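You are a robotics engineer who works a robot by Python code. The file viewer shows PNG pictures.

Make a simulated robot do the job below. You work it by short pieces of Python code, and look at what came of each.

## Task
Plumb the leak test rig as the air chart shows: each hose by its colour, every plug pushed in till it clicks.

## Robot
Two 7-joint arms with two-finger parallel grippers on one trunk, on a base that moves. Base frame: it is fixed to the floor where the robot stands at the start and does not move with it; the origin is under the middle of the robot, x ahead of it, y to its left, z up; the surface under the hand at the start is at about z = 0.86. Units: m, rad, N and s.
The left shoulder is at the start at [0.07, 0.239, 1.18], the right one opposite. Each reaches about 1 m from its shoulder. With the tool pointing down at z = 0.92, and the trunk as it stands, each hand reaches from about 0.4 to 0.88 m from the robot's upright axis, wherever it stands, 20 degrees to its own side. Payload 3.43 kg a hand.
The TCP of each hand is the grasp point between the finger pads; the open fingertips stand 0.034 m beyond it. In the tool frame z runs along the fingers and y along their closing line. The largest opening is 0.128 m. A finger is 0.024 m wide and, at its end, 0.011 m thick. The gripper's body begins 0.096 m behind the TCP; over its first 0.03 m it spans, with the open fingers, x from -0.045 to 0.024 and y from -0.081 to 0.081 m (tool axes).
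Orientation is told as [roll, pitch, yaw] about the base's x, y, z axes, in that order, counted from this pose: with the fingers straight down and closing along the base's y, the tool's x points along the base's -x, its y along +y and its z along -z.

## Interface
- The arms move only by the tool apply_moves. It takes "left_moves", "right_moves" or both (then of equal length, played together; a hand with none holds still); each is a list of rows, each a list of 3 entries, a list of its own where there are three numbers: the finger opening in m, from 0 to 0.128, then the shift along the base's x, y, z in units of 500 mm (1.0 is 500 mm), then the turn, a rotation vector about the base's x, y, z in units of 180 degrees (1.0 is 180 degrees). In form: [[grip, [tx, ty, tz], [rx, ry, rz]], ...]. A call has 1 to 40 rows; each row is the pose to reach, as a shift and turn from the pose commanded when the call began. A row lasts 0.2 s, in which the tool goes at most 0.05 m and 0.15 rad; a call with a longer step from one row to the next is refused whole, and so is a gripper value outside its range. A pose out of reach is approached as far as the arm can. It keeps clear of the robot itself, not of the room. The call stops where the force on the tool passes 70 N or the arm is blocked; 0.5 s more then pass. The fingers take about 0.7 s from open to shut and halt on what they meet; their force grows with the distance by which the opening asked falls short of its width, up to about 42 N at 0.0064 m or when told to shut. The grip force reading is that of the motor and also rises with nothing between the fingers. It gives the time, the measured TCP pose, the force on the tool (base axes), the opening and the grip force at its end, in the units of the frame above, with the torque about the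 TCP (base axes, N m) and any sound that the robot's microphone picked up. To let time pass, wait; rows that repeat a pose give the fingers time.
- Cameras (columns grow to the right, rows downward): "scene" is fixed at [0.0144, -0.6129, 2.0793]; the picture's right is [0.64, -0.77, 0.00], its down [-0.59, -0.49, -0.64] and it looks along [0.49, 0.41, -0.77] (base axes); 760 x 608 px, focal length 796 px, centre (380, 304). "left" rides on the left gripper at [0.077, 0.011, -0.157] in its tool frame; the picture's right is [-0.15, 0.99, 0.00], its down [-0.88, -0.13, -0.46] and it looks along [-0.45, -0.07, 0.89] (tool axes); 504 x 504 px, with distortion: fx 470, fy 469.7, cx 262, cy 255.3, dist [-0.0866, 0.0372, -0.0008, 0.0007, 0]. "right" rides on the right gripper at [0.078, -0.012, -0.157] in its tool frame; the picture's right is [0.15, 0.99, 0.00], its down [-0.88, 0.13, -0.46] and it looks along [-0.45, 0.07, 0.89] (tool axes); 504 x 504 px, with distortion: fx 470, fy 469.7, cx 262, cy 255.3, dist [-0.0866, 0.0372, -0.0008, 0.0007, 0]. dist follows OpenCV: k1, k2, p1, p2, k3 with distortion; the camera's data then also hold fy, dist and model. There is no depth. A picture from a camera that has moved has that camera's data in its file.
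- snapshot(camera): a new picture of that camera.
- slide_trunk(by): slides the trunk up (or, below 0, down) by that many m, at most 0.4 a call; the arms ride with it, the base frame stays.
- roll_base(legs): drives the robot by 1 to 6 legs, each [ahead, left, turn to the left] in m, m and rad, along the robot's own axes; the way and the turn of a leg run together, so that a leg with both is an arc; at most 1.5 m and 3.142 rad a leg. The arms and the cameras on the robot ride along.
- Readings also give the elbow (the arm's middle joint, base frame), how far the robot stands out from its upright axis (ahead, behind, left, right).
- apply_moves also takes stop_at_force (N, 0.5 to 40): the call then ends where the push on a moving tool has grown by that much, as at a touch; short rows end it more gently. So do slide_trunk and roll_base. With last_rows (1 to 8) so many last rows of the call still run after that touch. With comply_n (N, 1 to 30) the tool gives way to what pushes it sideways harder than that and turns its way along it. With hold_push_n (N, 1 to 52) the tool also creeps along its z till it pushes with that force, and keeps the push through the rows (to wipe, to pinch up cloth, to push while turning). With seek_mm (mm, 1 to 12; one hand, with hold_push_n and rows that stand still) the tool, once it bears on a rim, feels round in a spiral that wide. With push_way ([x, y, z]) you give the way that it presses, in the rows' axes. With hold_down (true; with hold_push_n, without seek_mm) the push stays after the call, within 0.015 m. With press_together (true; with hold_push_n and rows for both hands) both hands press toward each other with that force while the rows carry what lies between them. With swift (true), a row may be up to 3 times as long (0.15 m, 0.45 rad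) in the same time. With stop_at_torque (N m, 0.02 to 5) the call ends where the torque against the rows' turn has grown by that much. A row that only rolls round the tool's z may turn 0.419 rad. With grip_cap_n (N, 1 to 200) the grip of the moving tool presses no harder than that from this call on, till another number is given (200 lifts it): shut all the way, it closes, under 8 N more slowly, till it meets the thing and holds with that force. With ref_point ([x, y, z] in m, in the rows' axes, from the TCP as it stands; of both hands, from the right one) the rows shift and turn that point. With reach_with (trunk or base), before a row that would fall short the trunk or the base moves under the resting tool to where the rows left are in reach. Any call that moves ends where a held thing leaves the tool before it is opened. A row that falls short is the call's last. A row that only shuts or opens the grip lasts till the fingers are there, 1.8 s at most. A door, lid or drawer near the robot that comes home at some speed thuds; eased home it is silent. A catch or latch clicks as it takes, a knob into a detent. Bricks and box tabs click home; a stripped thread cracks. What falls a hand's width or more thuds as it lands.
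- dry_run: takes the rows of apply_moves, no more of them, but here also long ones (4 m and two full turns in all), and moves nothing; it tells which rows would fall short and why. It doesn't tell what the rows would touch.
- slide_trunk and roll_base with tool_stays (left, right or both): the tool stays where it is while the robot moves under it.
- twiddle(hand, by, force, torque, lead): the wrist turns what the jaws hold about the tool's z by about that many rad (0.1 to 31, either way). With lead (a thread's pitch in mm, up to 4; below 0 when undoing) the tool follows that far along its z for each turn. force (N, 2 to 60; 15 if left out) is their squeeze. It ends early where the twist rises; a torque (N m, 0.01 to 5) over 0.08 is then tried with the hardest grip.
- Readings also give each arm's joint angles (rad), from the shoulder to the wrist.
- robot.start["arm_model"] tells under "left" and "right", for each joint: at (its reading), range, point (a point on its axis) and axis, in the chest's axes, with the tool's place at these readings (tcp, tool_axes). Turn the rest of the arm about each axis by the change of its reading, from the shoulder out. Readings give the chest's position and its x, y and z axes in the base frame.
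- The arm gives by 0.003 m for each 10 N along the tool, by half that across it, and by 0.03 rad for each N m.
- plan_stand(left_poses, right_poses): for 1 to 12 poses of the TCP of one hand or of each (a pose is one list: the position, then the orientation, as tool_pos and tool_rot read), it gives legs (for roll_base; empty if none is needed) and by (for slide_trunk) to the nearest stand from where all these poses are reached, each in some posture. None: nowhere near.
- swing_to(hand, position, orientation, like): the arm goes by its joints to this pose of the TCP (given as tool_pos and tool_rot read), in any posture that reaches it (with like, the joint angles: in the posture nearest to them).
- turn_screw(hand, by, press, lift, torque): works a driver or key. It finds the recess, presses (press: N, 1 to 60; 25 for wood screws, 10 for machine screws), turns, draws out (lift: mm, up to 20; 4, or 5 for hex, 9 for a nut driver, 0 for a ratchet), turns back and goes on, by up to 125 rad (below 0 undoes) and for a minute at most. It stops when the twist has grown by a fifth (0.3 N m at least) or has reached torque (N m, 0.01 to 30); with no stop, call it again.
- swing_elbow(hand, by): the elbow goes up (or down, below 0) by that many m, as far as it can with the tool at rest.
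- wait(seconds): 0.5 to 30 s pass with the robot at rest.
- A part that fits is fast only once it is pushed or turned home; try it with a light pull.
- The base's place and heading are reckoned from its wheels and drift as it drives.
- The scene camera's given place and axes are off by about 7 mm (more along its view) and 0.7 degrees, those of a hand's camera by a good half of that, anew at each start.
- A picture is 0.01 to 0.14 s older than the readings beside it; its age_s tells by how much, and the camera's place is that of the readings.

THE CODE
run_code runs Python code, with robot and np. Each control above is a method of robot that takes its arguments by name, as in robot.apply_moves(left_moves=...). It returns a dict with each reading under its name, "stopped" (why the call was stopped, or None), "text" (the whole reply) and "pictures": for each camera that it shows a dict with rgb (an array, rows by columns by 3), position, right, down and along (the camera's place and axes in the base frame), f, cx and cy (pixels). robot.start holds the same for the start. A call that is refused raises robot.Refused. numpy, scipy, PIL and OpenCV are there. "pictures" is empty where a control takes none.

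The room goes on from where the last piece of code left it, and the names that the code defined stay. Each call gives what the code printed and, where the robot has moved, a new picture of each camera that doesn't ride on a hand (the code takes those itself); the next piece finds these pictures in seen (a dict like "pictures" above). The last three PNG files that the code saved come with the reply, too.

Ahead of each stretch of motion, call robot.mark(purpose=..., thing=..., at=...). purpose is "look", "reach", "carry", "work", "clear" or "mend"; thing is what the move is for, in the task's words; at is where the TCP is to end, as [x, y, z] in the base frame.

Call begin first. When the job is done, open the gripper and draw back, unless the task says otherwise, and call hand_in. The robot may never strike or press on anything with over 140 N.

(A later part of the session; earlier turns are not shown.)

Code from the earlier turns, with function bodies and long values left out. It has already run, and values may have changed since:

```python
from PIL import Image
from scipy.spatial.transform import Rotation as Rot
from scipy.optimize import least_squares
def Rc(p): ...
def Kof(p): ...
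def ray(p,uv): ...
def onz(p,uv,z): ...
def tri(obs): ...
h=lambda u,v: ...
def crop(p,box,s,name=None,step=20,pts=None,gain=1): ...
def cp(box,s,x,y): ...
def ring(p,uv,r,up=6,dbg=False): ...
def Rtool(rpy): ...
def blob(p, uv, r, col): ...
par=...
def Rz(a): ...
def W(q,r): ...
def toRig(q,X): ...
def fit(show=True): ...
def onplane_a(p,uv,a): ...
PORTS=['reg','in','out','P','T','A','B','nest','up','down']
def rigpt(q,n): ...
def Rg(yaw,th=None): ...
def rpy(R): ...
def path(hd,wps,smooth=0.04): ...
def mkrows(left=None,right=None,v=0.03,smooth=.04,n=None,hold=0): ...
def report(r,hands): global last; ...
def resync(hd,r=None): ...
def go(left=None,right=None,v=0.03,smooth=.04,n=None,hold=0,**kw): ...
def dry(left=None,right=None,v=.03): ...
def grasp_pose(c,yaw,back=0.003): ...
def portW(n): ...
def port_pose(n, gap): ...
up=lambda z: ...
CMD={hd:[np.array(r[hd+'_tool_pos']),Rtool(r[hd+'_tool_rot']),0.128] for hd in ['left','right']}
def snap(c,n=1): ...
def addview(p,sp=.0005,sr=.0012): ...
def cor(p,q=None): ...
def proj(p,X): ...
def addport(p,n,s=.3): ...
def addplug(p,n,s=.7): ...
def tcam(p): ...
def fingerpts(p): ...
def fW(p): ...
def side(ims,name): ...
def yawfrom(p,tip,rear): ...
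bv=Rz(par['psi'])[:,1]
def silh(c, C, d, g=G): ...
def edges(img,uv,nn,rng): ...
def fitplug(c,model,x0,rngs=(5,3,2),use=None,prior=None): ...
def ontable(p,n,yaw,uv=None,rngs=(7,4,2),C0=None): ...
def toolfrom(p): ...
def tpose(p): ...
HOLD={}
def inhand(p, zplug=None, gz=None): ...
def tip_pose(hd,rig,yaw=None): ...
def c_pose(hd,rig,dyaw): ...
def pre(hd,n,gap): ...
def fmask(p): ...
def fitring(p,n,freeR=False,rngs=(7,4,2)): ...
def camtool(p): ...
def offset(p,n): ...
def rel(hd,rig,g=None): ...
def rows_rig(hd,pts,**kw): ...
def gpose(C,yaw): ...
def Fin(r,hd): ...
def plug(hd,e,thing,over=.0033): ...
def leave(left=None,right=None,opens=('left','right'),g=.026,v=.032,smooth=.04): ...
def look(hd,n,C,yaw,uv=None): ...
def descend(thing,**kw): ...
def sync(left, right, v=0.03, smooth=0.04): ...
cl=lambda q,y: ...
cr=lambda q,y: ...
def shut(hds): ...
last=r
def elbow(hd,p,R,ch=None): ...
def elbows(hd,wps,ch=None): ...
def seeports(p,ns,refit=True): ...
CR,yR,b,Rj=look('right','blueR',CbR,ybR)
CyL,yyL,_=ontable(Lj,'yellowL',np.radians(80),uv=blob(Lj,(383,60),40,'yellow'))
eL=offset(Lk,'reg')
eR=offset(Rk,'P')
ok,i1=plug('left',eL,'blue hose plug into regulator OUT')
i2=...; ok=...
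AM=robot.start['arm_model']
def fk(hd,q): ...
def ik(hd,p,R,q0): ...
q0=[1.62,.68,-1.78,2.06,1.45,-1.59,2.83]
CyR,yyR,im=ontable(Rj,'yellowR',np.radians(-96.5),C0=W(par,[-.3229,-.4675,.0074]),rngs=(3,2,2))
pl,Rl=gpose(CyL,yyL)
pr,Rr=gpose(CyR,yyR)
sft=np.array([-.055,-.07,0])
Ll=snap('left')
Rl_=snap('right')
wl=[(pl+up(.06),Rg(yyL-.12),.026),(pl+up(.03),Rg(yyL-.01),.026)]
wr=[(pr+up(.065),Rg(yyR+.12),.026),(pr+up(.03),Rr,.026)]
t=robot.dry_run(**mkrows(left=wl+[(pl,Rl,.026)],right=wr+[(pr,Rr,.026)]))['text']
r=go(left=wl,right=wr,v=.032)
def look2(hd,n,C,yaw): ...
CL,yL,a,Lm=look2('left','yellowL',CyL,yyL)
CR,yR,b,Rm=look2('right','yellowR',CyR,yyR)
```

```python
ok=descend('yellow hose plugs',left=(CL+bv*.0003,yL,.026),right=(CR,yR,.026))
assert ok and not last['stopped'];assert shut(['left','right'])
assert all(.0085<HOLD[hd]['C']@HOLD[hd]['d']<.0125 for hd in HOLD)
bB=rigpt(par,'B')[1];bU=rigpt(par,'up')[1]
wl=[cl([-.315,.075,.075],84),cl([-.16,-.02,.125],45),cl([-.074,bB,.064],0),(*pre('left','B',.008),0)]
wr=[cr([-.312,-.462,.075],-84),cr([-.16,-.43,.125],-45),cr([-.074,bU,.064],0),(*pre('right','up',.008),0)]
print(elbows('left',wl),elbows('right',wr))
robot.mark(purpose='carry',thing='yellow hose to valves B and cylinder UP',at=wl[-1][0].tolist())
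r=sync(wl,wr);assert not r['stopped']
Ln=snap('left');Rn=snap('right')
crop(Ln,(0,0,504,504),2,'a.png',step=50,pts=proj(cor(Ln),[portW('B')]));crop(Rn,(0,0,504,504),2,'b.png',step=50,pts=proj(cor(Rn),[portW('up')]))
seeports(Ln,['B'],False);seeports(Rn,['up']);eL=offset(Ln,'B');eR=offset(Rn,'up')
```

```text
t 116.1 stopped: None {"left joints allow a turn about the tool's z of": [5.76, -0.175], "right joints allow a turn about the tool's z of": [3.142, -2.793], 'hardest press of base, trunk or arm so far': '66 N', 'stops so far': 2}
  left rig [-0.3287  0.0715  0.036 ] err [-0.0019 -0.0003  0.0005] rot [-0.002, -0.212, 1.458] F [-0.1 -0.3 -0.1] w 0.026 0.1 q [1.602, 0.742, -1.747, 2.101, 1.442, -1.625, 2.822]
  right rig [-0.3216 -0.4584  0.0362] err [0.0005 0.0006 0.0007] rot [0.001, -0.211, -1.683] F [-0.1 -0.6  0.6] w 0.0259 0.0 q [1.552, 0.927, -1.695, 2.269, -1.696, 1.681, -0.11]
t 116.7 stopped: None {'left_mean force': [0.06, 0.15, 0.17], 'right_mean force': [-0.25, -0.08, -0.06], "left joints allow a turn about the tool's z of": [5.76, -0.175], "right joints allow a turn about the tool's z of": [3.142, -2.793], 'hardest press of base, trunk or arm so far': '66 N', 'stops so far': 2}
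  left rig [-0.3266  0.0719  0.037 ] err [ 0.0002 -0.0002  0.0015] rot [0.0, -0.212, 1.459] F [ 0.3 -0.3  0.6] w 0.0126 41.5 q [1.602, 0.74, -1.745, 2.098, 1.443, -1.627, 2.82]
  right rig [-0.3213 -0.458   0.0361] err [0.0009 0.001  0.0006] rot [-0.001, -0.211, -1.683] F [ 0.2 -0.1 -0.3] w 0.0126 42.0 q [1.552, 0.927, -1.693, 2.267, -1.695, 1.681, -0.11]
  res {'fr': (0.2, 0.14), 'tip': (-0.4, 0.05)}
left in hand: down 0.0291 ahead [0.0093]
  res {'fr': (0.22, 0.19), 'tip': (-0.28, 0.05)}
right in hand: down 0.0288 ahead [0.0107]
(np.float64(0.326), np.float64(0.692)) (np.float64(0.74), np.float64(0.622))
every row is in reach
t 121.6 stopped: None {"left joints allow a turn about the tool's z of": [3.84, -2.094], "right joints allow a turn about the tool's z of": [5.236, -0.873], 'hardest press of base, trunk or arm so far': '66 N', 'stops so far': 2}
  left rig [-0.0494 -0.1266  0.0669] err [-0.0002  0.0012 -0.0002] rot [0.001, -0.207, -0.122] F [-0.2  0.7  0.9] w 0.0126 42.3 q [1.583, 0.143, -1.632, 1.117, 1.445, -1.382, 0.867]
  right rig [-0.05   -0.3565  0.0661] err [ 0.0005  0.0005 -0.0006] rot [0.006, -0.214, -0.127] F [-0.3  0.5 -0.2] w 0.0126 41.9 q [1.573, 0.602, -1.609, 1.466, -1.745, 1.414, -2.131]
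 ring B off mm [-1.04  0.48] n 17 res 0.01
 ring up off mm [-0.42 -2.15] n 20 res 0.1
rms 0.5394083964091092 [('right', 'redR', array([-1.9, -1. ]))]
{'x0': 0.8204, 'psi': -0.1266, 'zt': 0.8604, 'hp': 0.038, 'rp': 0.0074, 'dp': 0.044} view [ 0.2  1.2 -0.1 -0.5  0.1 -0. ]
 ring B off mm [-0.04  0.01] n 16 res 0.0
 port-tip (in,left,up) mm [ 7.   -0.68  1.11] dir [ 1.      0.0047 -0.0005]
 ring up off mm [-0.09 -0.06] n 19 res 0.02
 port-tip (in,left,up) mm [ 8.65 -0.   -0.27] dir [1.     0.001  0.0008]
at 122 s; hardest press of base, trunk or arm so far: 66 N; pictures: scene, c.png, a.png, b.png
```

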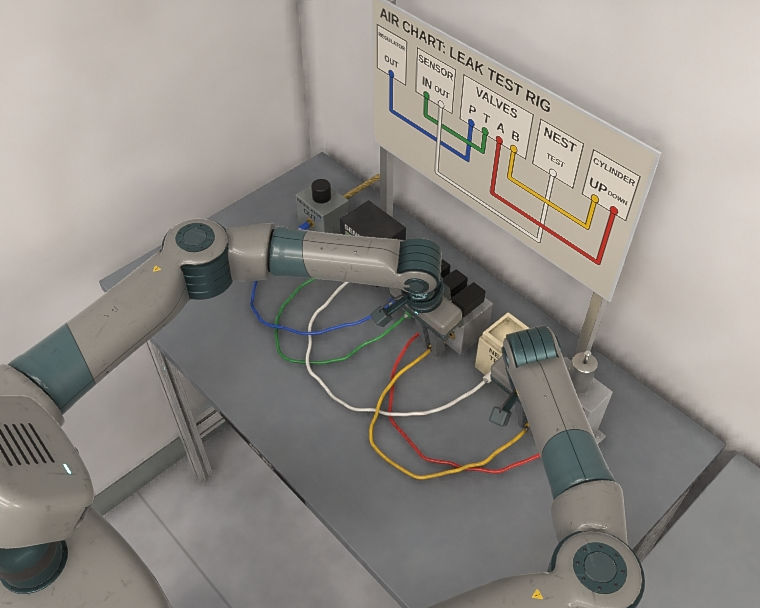

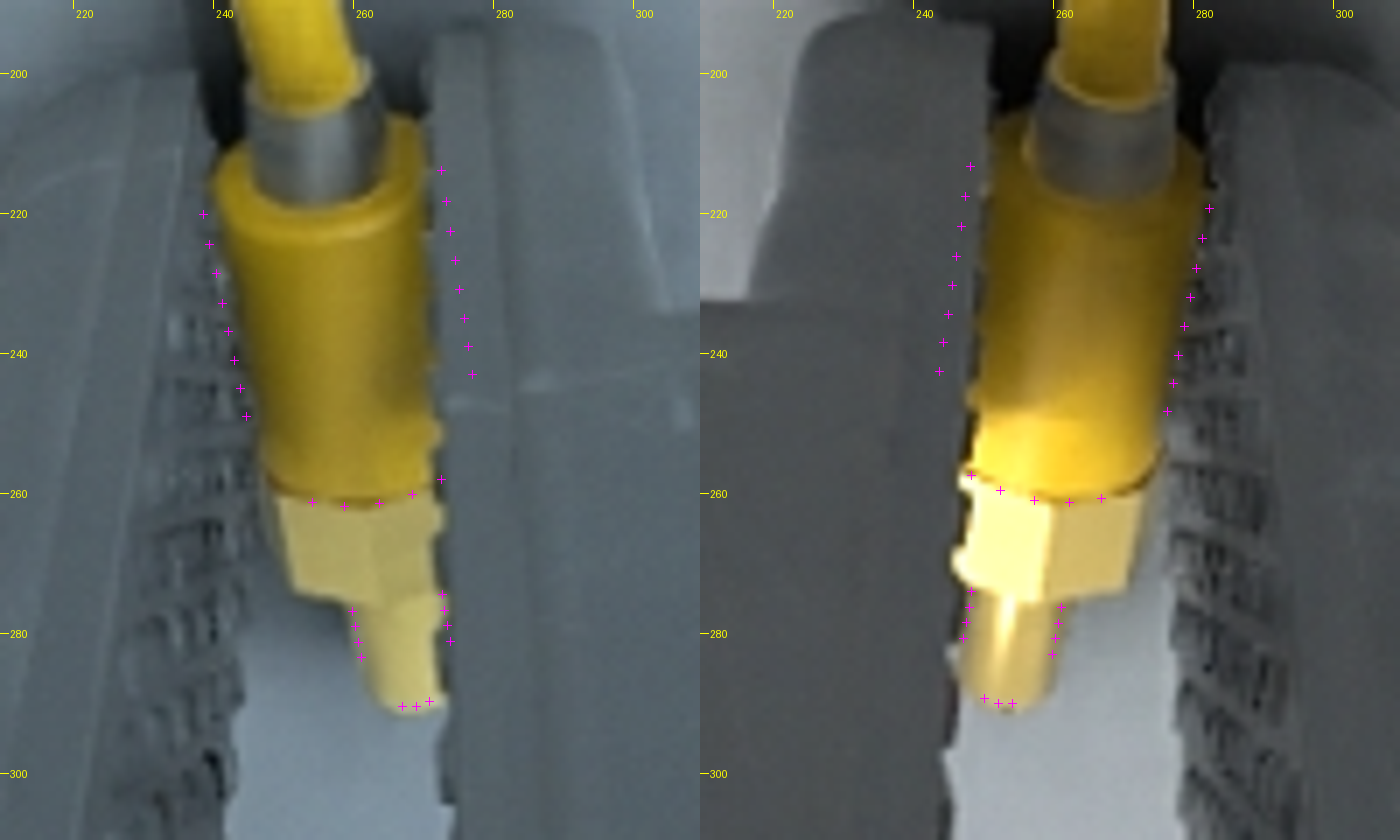

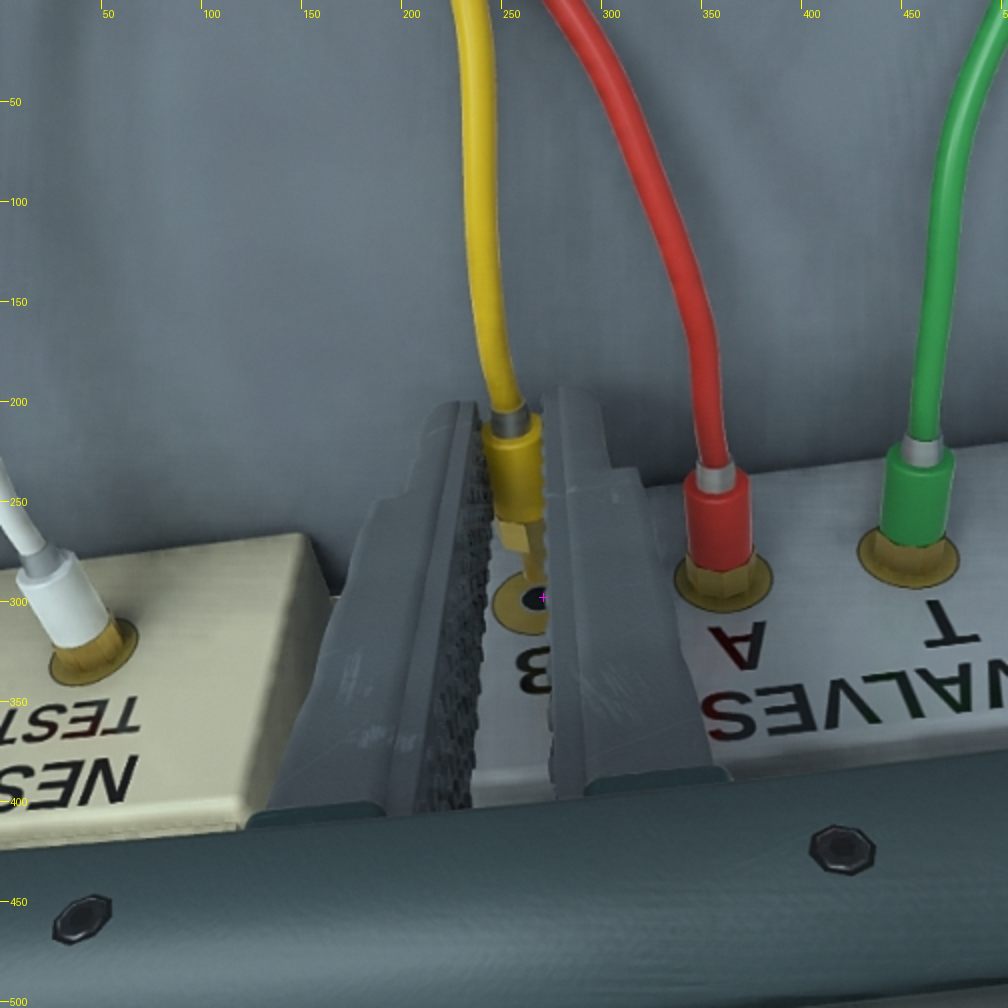

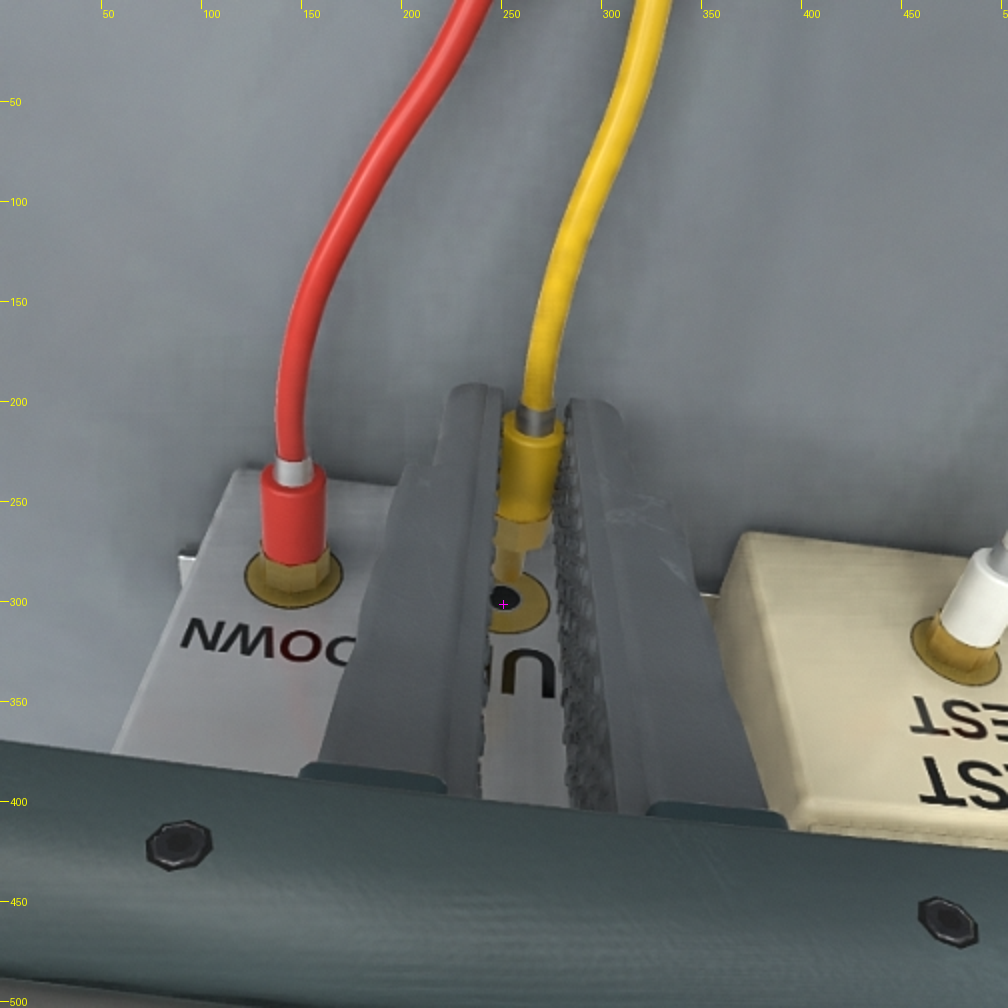

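```python
ok,i1=plug('left',eL+[.0005,0,-.0005],'yellow hose plug into valves B');i2=[]
if ok: ok,i2=plug('right',eR+[-.0003,0,.0004],'yellow hose plug into cylinder UP')
side(i1+i2,'a.png')
```

```text
t 124.2 stopped: None {"left joints allow a turn about the tool's z of": [3.665, -2.269], 'heard': 'snap', 'hardest press of base, trunk or arm so far': '66 N', 'stops so far': 2}
  left rig [-0.0281 -0.1279  0.0689] err [-0.0035  0.001   0.0011] rot [0.002, -0.196, -0.123] F [-9.4  2.2  0.7] w 0.0126 42.0 q [1.574, 0.079, -1.616, 0.953, 1.461, -1.391, 0.766]
t 125.1 stopped: None {"left joints allow a turn about the tool's z of": [3.665, -2.269], 'hardest press of base, trunk or arm so far': '66 N', 'stops so far': 2}
  left rig [-0.0291 -0.128   0.0676] err [ 0.0023  0.0001 -0.0002] rot [-0.002, -0.214, -0.122] F [ 6.1 -1.1  0.9] w 0.0126 41.4 q [1.574, 0.101, -1.616, 1.004, 1.443, -1.379, 0.796]
yellow hose plug into valves B HOLDS
t 127.6 stopped: None {"right joints allow a turn about the tool's z of": [5.236, -0.698], 'heard': 'snap', 'hardest press of base, trunk or arm so far': '66 N', 'stops so far': 2}
  right rig [-0.0271 -0.3575  0.0668] err [-0.0021 -0.0001 -0.0001] rot [0.001, -0.202, -0.122] F [-10.   -0.1   1.9] w 0.0126 41.9 q [1.573, 0.56, -1.604, 1.356, -1.73, 1.414, -2.206]
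t 128.5 stopped: None {"right joints allow a turn about the tool's z of": [5.236, -0.698], 'hardest press of base, trunk or arm so far': '66 N', 'stops so far': 2}
  right rig [-0.0286 -0.3564  0.0665] err [ 0.0037  0.0003 -0.0004] rot [0.001, -0.22, -0.123] F [7.9 1.5 0.7] w 0.0126 42.2 q [1.573, 0.572, -1.606, 1.386, -1.747, 1.405, -2.183]
yellow hose plug into cylinder UP HOLDS
at 128 s; hardest press of base, trunk or arm so far: 66 N; pictures: scene, a.png
```

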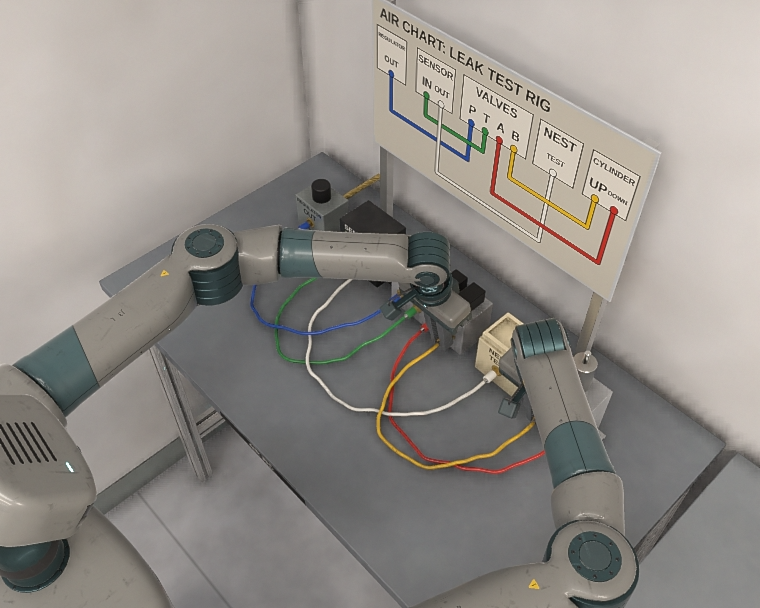

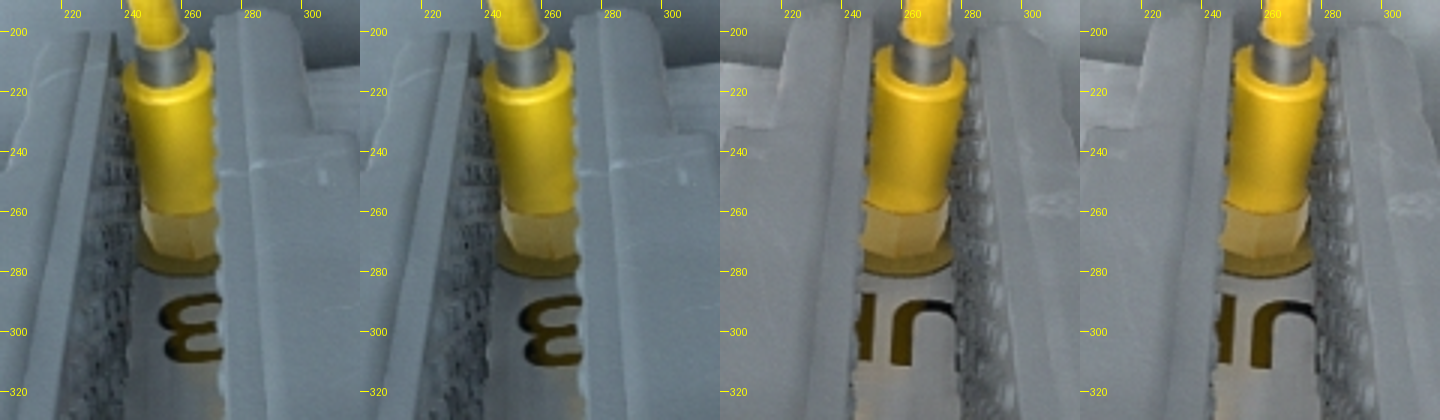

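```python
wl=[rel('left',[-.012,0,.045],.026),rel('left',[-.13,.11,.17],.128)];wr=[rel('right',[-.012,0,.045],.026),rel('right',[-.13,.03,.17],.128)]
print(elbows('left',wl),elbows('right',wr));dry(left=wl,right=wr)
robot.mark(purpose='clear',thing='yellow hose plugs',at=wl[-1][0].tolist())
r=leave(wl,wr,v=.028,smooth=.03);print(r['text'])
for c,n in [('left','a.png'),('right','b.png')]:
    Image.fromarray(snap(c)['rgb']).rotate(180).resize((1008,1008),Image.BICUBIC).save(n)
crop(snap('scene'),(230,150,630,500),3,'c.png',step=100)
```

```text
(np.float64(0.243), np.float64(0.705)) (np.float64(0.639), np.float64(0.636))
every row is in reach
t 132.3 stopped: None {"left joints allow a turn about the tool's z of": [3.84, -1.92], "right joints allow a turn about the tool's z of": [4.887, -1.047], 'hardest press of base, trunk or arm so far': '66 N', 'stops so far': 2}
  left rig [-0.1625 -0.0168  0.2381] err [-0.0009  0.0017  0.0003] rot [0.0, -0.206, -0.124] F [-0.  -0.6 -0.1] w 0.1276 0.1 q [1.812, 0.503, -1.508, 1.611, 1.613, -1.623, 0.988]
  right rig [-0.1624 -0.3273  0.2381] err [-0.0002 -0.0002  0.0012] rot [0.003, -0.213, -0.125] F [-0.6  0.8 -0.3] w 0.1276 0.1 q [1.813, 0.641, -1.487, 1.789, -1.539, 1.686, -1.869]
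time: 132.3
left_tool_pos: [0.6571, 0.0038, 1.0985]
left_tool_rot: [0.0, -0.206, -0.124]
left_ft_force: [-0.1, -0.6, -0.1]
left_ft_torque: [0.0, 0.0, 0.0]
left_grip_width: 0.1276
left_finger_force: 0.1
left_joint angles: [1.812, 0.503, -1.508, 1.611, 1.613, -1.623, 0.988]
left_elbow: [0.4356, 0.2953, 1.2668]
right_tool_pos: [0.618, -0.3042, 1.0985]
right_tool_rot: [0.003, -0.213, -0.125]
right_ft_force: [-0.5, 0.9, -0.3]
right_ft_torque: [0.01, -0.01, 0.02]
right_grip_width: 0.1276
right_finger_force: 0.1
right_joint angles: [1.813, 0.641, -1.487, 1.789, -1.539, 1.686, -1.869]
right_elbow: [0.4085, -0.5947, 1.2621]
left joints allow a turn about the tool's z of: [3.84, -1.92]
right joints allow a turn about the tool's z of: [4.887, -1.047]
trunk travel left (down, up): [-0.654, 0.286]
robot x, y, heading: [-0.0137, -0.1219, -0.002]
stands out: [0.7, 0.299, 0.489, 0.542]
chest position: [-0.0091, -0.1236, 1.1748]
chest axes: [[1.0, 0.0019, -0.0047], [-0.0019, 1.0, 0.0002], [0.0047, -0.0002, 1.0]]
hardest press of base, trunk or arm so far: 66 N
stops so far: 2
at 132 s; hardest press of base, trunk or arm so far: 66 N; pictures: scene, a.png, b.png, c.png
```

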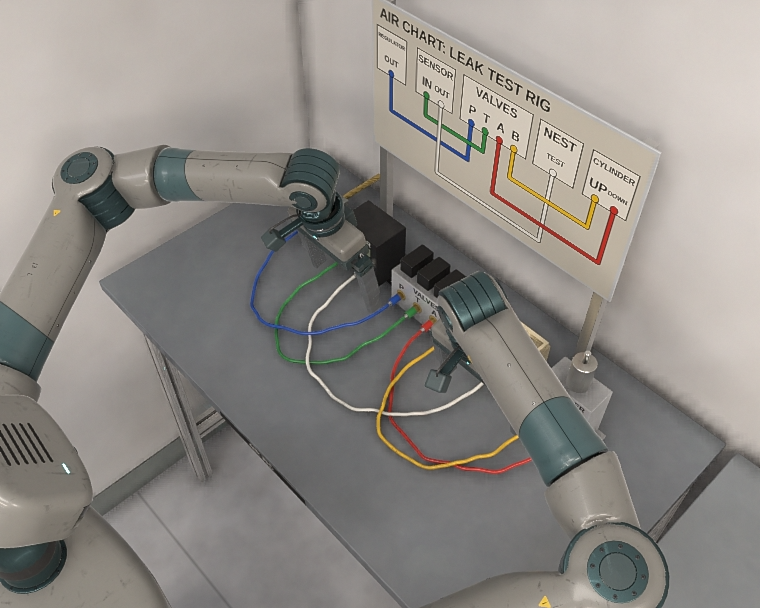

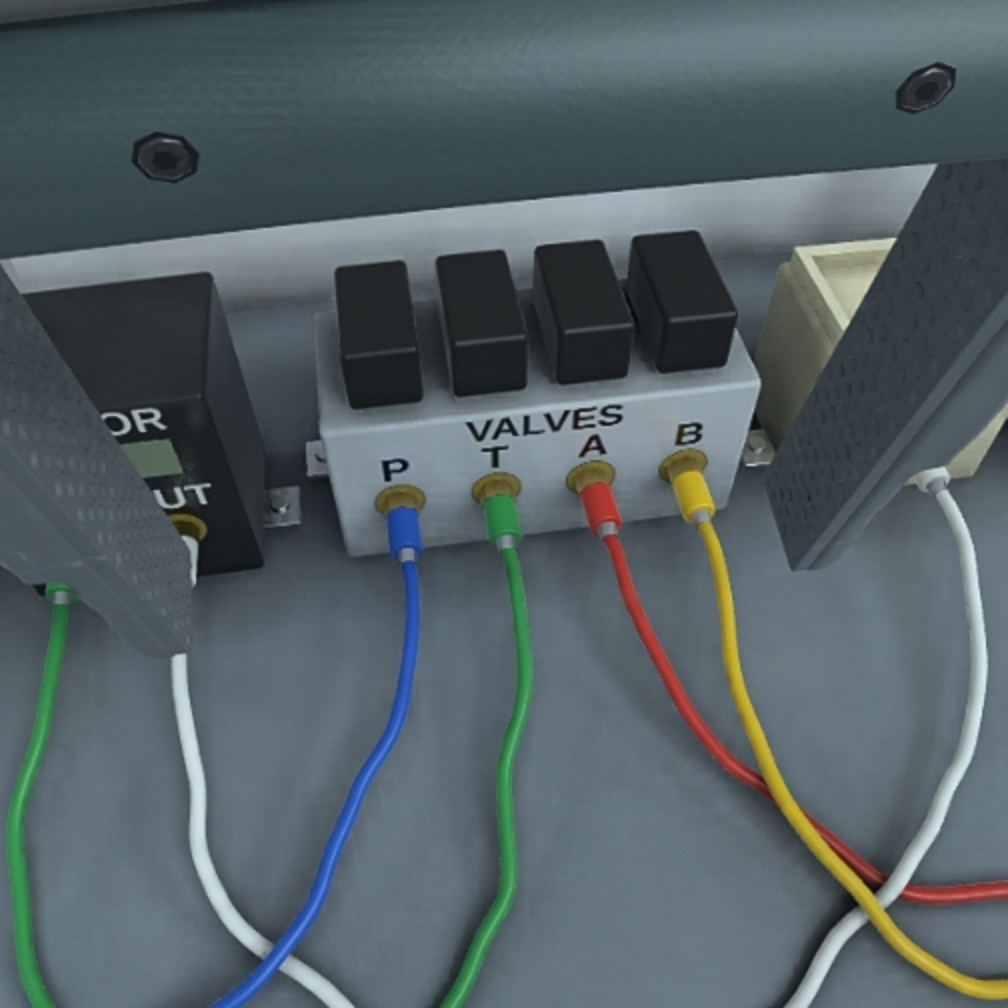

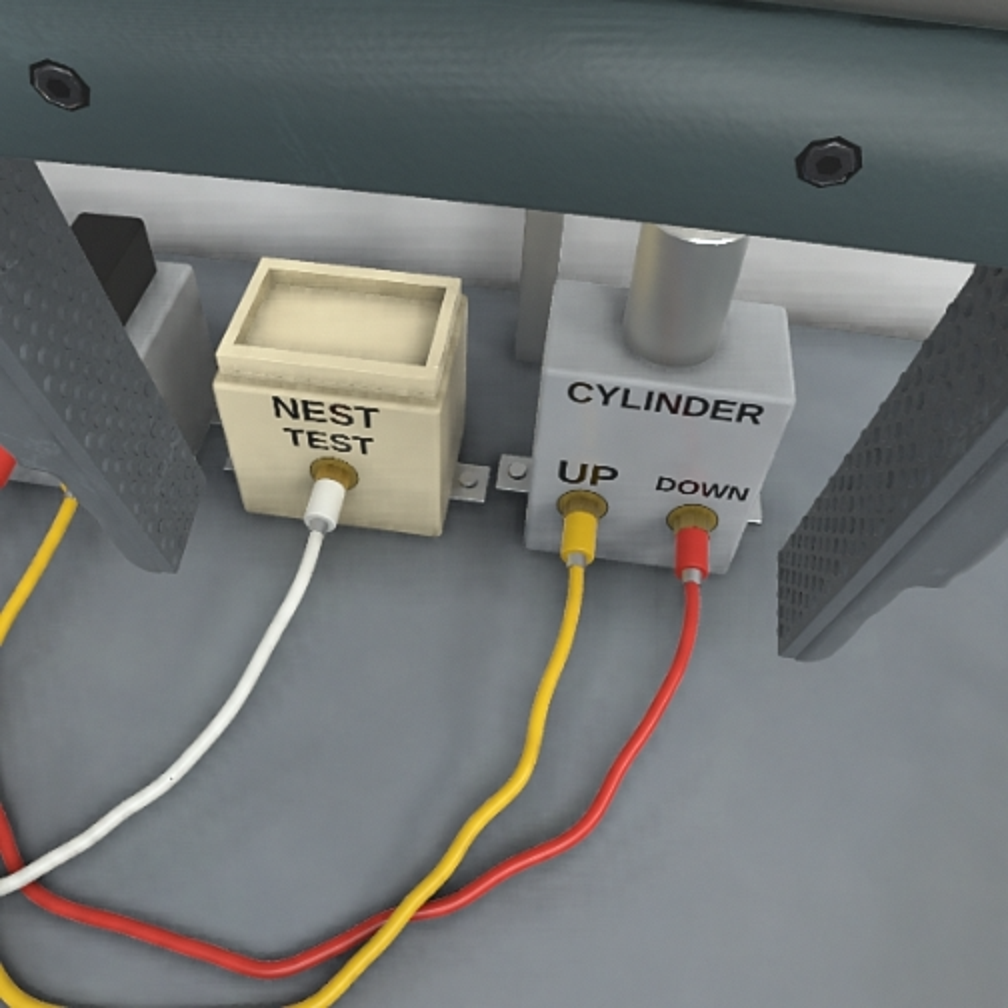

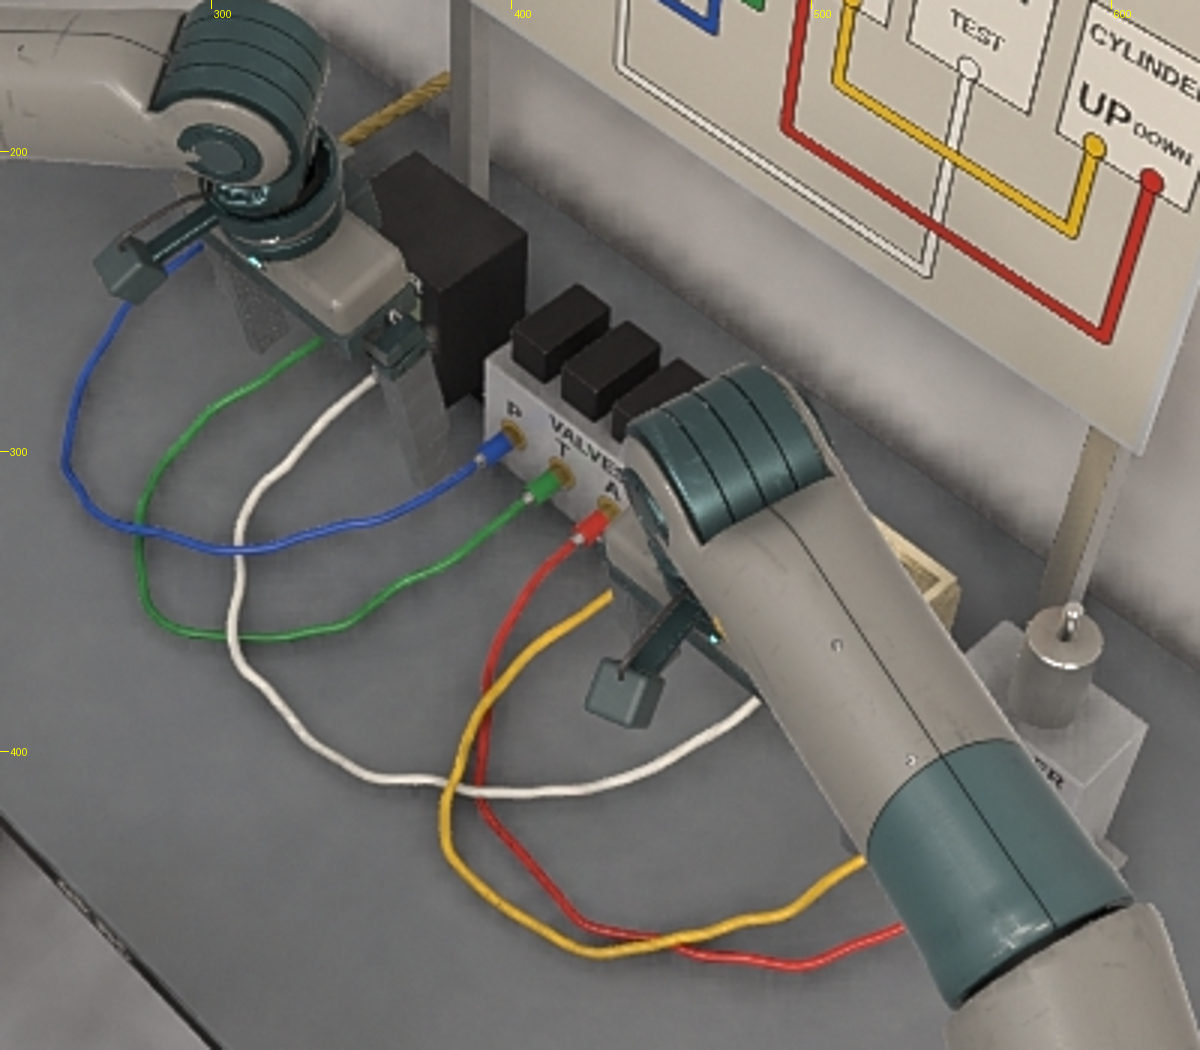

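Request:
hand_in()

```text
Handed in.
```

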